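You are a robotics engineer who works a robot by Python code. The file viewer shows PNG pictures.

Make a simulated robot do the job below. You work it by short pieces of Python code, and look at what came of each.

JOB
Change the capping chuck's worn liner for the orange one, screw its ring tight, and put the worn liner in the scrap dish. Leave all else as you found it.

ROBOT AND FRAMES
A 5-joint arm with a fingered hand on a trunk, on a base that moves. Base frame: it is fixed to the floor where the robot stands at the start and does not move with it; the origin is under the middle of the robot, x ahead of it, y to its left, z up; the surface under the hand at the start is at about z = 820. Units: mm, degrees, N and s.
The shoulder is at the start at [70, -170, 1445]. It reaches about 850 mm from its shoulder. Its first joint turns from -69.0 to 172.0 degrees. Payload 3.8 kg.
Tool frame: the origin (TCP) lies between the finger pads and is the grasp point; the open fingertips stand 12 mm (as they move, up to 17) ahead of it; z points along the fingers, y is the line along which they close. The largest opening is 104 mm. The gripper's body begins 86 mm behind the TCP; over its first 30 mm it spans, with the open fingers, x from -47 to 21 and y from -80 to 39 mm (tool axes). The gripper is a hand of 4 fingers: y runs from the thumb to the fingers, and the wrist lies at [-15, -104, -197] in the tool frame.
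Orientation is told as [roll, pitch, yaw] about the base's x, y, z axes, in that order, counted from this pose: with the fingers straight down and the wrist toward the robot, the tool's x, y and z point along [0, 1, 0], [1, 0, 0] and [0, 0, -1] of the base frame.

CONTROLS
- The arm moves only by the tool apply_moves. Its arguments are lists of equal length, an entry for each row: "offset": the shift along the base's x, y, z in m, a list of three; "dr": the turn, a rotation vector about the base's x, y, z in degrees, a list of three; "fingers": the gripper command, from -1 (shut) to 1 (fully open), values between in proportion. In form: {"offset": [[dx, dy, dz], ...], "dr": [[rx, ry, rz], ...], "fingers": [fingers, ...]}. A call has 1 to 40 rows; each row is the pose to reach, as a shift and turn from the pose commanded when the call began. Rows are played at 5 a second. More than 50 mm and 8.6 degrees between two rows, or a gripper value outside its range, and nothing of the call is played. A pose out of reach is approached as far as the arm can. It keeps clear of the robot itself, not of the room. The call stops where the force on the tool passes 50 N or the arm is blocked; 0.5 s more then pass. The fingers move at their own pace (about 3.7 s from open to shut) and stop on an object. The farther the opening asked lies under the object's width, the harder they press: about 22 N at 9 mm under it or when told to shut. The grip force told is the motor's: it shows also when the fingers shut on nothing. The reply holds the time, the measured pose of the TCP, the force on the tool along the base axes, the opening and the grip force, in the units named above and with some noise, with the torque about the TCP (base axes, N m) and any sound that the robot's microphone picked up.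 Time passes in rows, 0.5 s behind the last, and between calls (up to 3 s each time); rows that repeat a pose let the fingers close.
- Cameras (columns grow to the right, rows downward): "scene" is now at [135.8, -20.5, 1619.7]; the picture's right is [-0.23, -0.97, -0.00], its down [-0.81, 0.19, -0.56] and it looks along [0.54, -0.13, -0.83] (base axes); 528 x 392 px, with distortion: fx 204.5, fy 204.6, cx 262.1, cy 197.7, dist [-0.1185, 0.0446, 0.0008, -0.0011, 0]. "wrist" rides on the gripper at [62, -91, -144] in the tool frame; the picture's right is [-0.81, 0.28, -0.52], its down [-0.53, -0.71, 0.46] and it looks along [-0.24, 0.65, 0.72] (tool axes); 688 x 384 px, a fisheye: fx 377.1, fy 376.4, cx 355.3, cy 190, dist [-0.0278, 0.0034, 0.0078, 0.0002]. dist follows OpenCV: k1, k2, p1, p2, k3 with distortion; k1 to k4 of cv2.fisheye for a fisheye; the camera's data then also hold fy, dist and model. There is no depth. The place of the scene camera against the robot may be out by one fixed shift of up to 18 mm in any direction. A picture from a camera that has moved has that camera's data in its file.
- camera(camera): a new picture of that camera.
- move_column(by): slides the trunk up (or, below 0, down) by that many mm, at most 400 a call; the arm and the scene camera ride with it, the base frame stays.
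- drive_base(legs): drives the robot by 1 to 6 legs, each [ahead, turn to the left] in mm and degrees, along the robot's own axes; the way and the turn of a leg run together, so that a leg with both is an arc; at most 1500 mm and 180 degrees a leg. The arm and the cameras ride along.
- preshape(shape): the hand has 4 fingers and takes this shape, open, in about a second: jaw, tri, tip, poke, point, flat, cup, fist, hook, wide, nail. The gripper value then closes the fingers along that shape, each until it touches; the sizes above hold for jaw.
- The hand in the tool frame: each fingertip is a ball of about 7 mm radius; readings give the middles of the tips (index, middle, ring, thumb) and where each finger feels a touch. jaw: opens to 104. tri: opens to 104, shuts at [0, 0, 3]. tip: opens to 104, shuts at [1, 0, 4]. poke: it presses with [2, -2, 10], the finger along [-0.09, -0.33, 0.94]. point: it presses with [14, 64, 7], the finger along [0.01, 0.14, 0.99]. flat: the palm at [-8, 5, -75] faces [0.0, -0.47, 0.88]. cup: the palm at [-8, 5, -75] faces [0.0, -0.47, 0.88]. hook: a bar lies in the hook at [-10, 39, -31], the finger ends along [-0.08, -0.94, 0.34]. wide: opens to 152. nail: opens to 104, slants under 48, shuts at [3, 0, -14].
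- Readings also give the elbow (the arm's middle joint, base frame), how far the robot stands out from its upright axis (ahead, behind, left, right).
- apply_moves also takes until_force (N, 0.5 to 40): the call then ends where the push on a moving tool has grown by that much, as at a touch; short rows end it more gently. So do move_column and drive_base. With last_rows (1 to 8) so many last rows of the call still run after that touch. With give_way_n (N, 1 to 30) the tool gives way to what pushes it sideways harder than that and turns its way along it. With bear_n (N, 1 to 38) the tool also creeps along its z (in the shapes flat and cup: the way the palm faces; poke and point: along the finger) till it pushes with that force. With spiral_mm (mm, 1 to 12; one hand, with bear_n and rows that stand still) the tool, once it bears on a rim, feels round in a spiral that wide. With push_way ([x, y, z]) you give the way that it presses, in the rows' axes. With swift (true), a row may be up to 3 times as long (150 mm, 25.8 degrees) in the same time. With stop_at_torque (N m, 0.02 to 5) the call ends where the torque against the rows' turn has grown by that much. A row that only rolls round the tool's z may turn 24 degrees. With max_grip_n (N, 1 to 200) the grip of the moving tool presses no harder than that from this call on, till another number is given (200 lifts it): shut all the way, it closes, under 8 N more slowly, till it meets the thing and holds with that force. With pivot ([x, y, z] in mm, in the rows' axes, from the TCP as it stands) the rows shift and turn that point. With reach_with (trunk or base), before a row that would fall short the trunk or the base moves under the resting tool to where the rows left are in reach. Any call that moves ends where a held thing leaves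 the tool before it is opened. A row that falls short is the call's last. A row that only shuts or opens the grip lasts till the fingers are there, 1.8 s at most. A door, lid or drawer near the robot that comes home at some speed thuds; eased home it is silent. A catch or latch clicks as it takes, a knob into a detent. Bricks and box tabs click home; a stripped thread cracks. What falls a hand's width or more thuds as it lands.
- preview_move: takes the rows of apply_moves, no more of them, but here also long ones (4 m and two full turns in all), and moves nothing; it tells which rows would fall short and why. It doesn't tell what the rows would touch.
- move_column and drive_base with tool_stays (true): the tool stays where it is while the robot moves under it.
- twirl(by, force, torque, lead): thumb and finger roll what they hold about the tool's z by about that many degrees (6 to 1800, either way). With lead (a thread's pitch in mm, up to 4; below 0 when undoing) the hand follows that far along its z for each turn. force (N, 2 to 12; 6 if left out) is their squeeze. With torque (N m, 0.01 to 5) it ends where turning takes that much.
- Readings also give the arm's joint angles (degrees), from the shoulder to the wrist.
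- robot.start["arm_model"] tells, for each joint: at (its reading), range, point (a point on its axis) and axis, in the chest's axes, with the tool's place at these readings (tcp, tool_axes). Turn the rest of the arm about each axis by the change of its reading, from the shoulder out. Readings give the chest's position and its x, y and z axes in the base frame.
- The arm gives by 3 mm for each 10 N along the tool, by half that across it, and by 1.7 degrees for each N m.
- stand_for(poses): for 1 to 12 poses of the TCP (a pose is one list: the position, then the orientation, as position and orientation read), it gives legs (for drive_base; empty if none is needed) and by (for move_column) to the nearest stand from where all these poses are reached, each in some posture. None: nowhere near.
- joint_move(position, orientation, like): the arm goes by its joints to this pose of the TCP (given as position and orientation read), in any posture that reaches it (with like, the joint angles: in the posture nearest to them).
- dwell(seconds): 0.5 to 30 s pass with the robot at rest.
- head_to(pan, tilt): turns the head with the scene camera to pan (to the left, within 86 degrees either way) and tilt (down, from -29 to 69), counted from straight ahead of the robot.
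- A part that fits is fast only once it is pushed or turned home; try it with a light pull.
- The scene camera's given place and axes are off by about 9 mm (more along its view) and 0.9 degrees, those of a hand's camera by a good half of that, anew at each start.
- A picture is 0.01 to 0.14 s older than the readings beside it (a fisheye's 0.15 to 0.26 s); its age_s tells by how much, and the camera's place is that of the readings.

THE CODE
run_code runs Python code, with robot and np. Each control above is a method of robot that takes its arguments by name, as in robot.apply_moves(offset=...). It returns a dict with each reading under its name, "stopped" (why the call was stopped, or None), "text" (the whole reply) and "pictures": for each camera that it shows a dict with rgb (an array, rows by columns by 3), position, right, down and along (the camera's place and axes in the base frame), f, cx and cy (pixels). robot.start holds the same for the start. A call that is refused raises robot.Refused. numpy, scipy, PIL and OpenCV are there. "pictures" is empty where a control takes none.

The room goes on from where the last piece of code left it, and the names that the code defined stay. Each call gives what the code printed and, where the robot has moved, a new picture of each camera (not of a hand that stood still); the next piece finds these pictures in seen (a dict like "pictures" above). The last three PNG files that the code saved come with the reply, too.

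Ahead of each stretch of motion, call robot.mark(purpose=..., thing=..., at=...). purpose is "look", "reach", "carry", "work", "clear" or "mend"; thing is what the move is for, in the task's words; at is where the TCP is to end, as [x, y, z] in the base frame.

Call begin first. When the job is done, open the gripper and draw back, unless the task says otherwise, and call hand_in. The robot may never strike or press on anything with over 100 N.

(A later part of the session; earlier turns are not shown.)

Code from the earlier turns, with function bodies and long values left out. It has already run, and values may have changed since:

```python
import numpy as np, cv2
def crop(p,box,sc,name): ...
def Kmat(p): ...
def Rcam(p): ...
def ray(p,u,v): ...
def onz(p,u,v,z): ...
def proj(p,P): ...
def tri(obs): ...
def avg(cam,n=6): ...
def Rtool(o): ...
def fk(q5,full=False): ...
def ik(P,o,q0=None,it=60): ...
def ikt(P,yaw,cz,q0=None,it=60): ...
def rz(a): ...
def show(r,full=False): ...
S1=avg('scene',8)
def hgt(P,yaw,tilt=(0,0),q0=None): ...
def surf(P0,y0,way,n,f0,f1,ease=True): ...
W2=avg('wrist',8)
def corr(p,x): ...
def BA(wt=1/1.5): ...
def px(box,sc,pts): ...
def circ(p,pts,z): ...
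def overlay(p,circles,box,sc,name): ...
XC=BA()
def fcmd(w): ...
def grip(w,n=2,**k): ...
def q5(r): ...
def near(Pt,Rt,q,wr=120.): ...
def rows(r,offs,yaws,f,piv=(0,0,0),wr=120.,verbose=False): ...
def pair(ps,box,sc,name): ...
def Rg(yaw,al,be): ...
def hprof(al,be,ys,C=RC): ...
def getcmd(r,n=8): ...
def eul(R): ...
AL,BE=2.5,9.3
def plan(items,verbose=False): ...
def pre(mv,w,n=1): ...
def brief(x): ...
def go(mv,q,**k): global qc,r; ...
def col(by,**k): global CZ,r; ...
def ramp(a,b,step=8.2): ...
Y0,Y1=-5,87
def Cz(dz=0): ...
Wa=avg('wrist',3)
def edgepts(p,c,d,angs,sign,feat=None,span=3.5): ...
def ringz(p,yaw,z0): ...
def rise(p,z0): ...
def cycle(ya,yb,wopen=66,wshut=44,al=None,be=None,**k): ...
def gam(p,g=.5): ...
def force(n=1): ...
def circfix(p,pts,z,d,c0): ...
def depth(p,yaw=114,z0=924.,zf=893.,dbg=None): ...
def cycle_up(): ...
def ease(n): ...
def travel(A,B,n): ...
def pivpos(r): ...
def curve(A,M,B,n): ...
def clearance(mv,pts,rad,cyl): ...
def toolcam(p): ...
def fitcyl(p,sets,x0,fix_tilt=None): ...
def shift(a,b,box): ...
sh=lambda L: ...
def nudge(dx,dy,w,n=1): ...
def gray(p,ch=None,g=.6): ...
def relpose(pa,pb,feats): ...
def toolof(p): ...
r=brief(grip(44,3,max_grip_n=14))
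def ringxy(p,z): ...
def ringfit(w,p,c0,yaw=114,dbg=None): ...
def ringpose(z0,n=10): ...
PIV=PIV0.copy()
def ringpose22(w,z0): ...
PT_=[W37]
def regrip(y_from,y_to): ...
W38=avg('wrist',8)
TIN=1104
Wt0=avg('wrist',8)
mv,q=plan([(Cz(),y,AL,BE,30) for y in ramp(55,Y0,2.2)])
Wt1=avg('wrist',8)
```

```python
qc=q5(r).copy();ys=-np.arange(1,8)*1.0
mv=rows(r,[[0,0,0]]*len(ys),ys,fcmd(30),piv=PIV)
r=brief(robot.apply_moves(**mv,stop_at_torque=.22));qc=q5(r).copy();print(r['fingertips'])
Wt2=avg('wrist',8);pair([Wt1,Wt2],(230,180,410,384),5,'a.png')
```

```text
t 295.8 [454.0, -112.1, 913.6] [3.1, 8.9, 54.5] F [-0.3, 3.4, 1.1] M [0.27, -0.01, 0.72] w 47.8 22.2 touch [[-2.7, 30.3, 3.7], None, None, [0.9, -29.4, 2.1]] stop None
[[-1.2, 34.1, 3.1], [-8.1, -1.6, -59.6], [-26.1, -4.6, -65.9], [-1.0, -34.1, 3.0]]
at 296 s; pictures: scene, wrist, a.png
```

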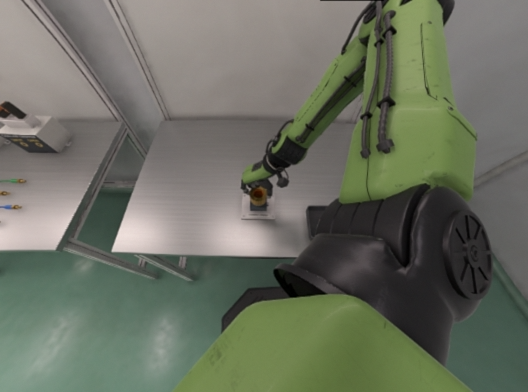

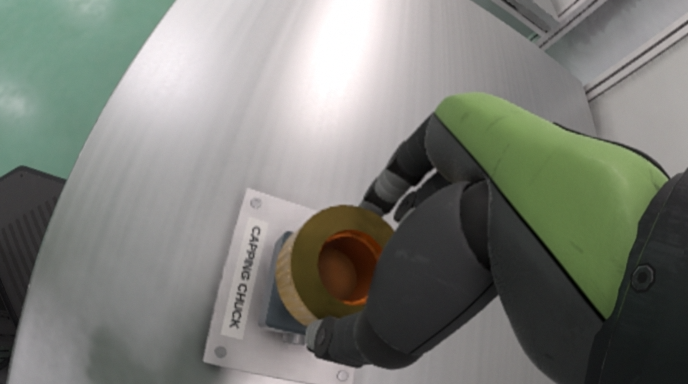

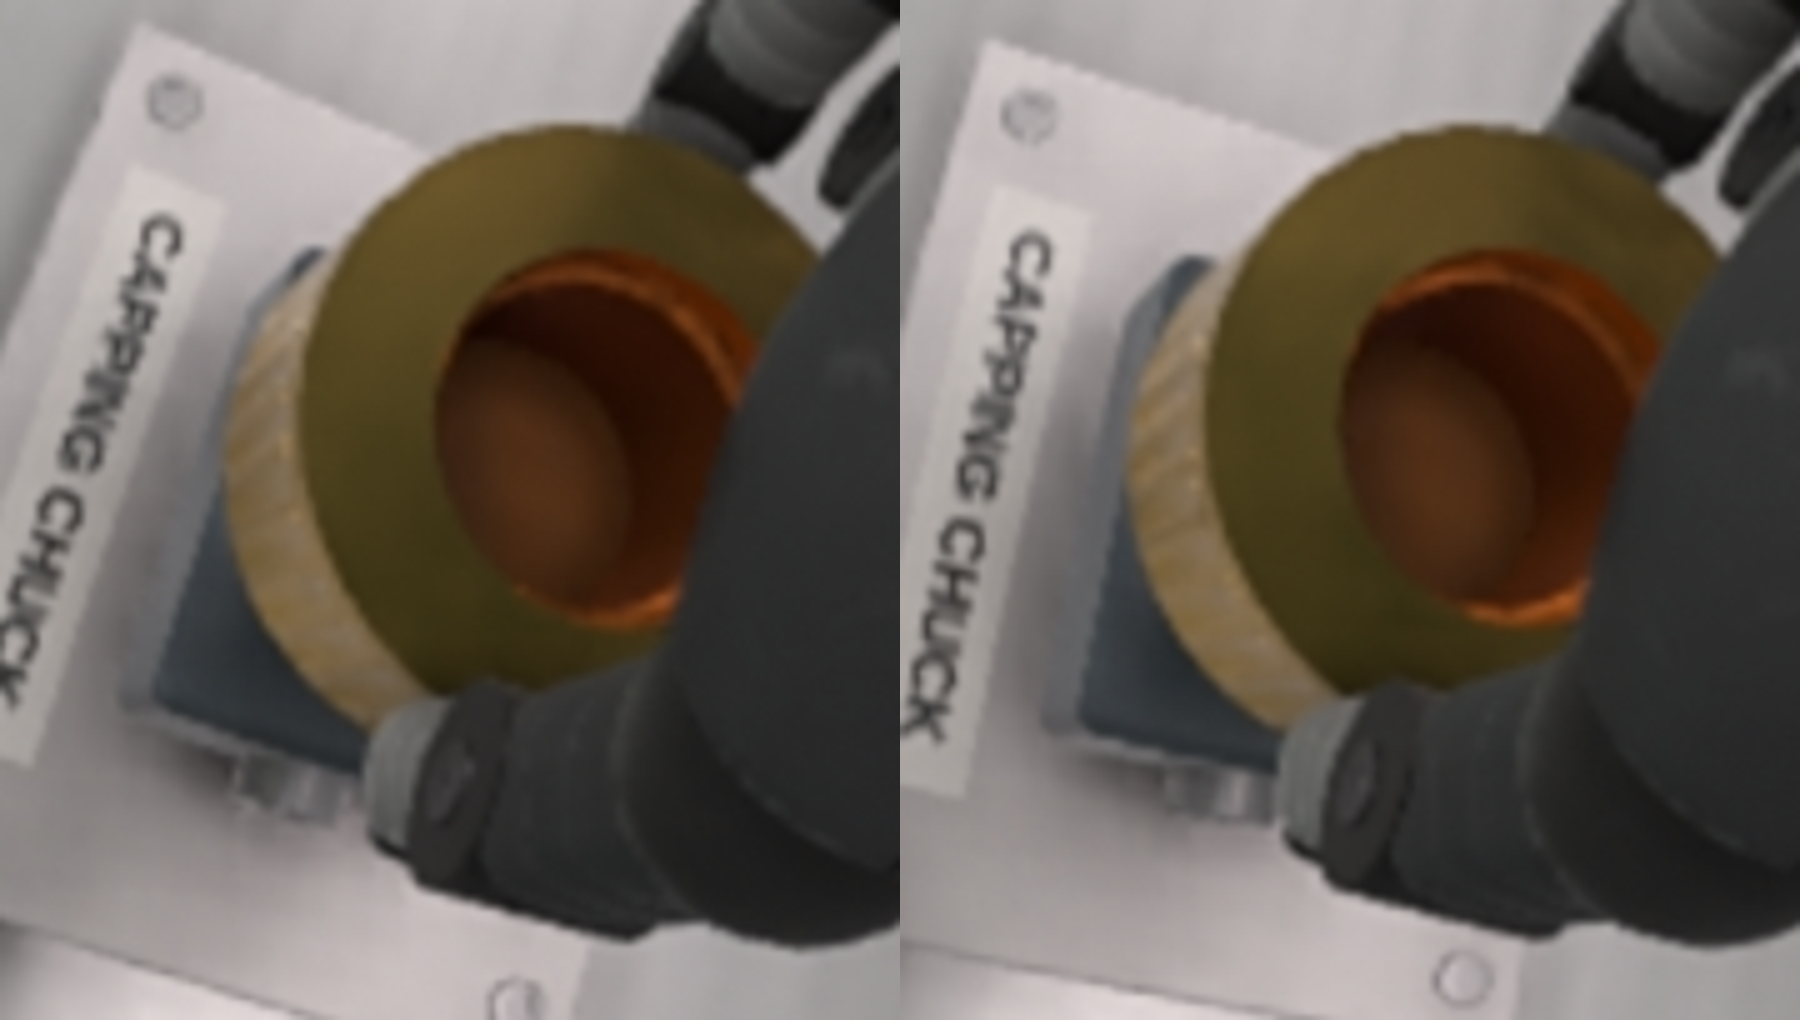

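```python
robot.mark(purpose='clear',thing="the chuck's ring",at=[454,-112,1040])
r=brief(grip(104,2));col(128)
WF=avg('wrist',10);SF=avg('scene',10)
pair([W2,WF],(170,230,340,384),5,'a.png');pair([S1,SF],(225,135,345,255),7,'b.png')
for nm,w in(('start',W2),('end',WF)):
    p=corr(w,XC);c=np.array([452,-114,922.])
    for k in range(2):o=circ(p,edgepts(p,c,58,np.arange(-60,110,6),-1),922);c=o[0]
    print(nm,o)
```

```text
t 297.7 [455.1, -114.2, 911.8] [2.5, 9.4, 53.3] F [-0.37, 0.42, 0.19] M [-0.01, 0.0, 0.03] w 103.8 0.1 touch None stop None
t 299.8 [455.0, -114.9, 1038.4] [2.9, 9.2, 53.2] F [0.7, 0.3, 0.0] M [0.03, -0.02, 0.01] w 103.8 0.1 touch None stop None
start (array([ 452.49, -115.35,  922.  ]), np.float64(57.96), np.float64(0.13))
end (array([ 452.1 , -113.63,  922.  ]), np.float64(58.39), np.float64(0.2))
at 300 s; pictures: scene, wrist, a.png, b.png
```

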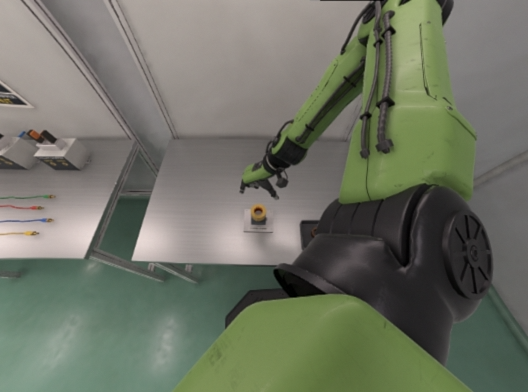

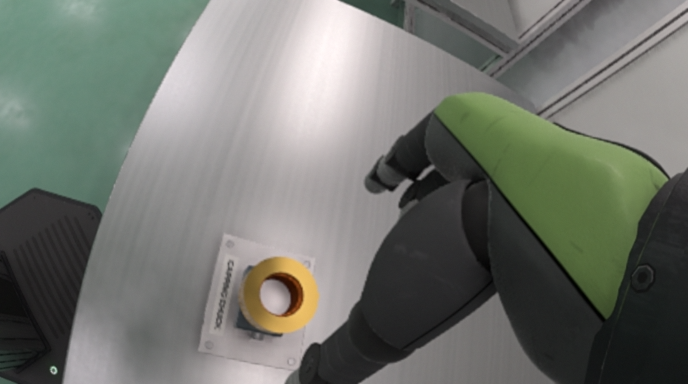

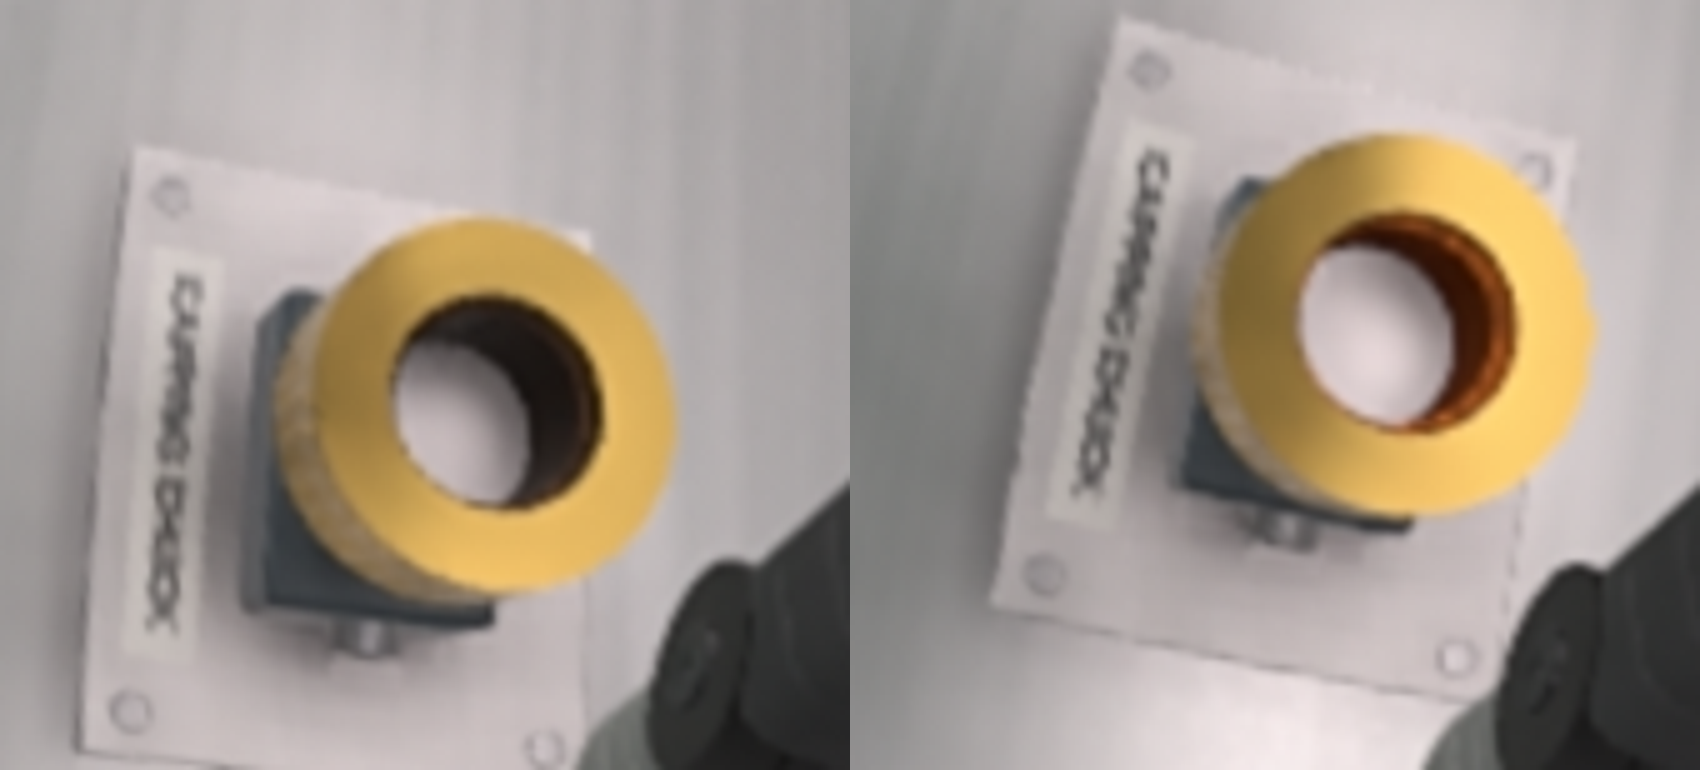

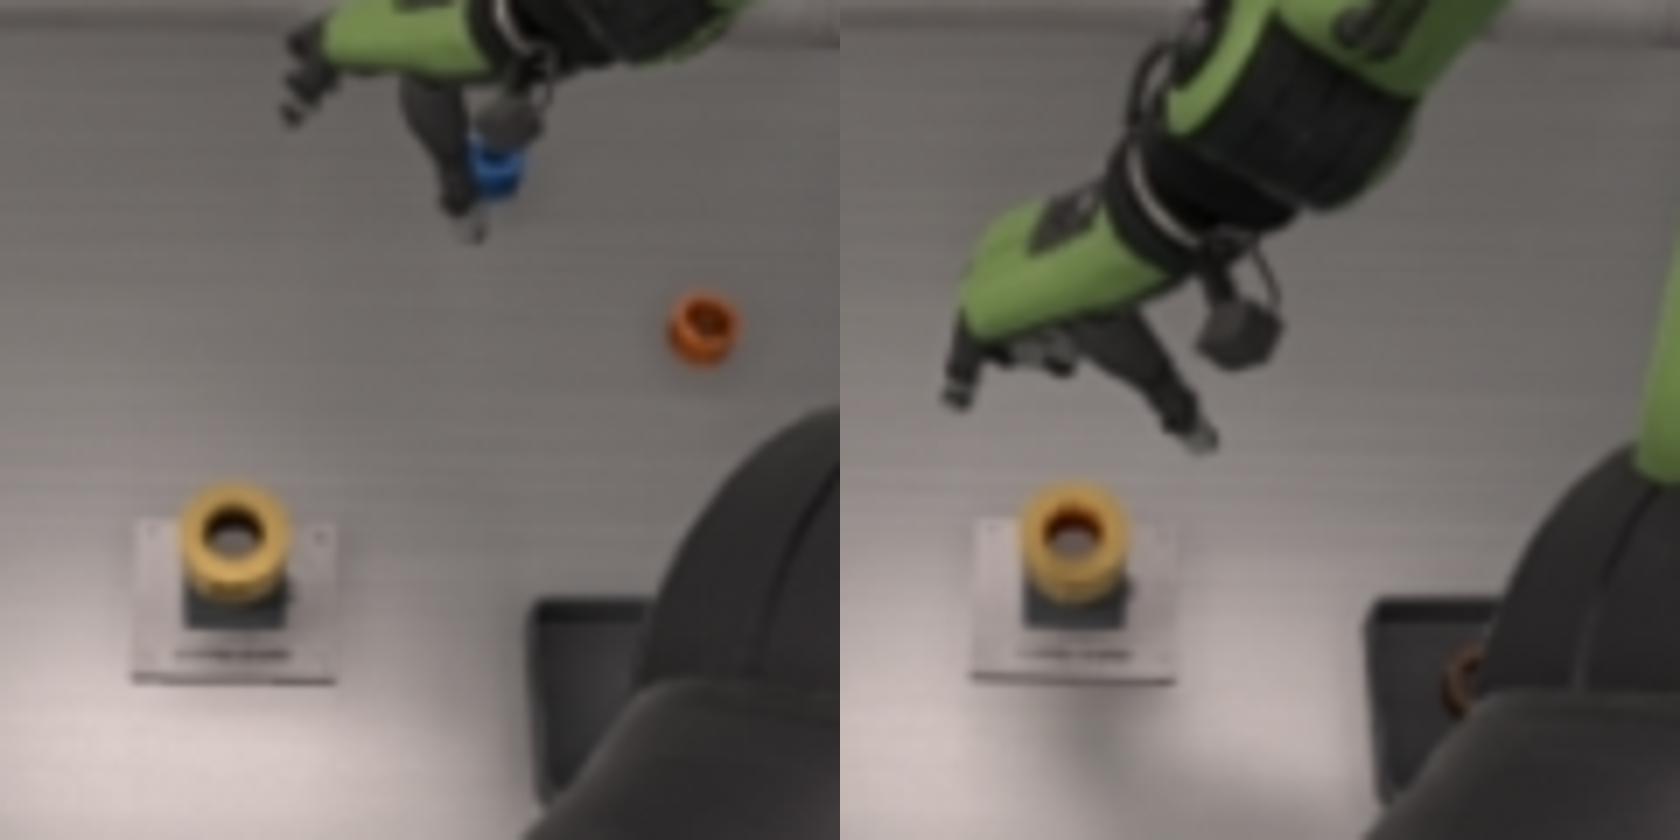

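Request:
hand_in()

```text
Handed in.
```

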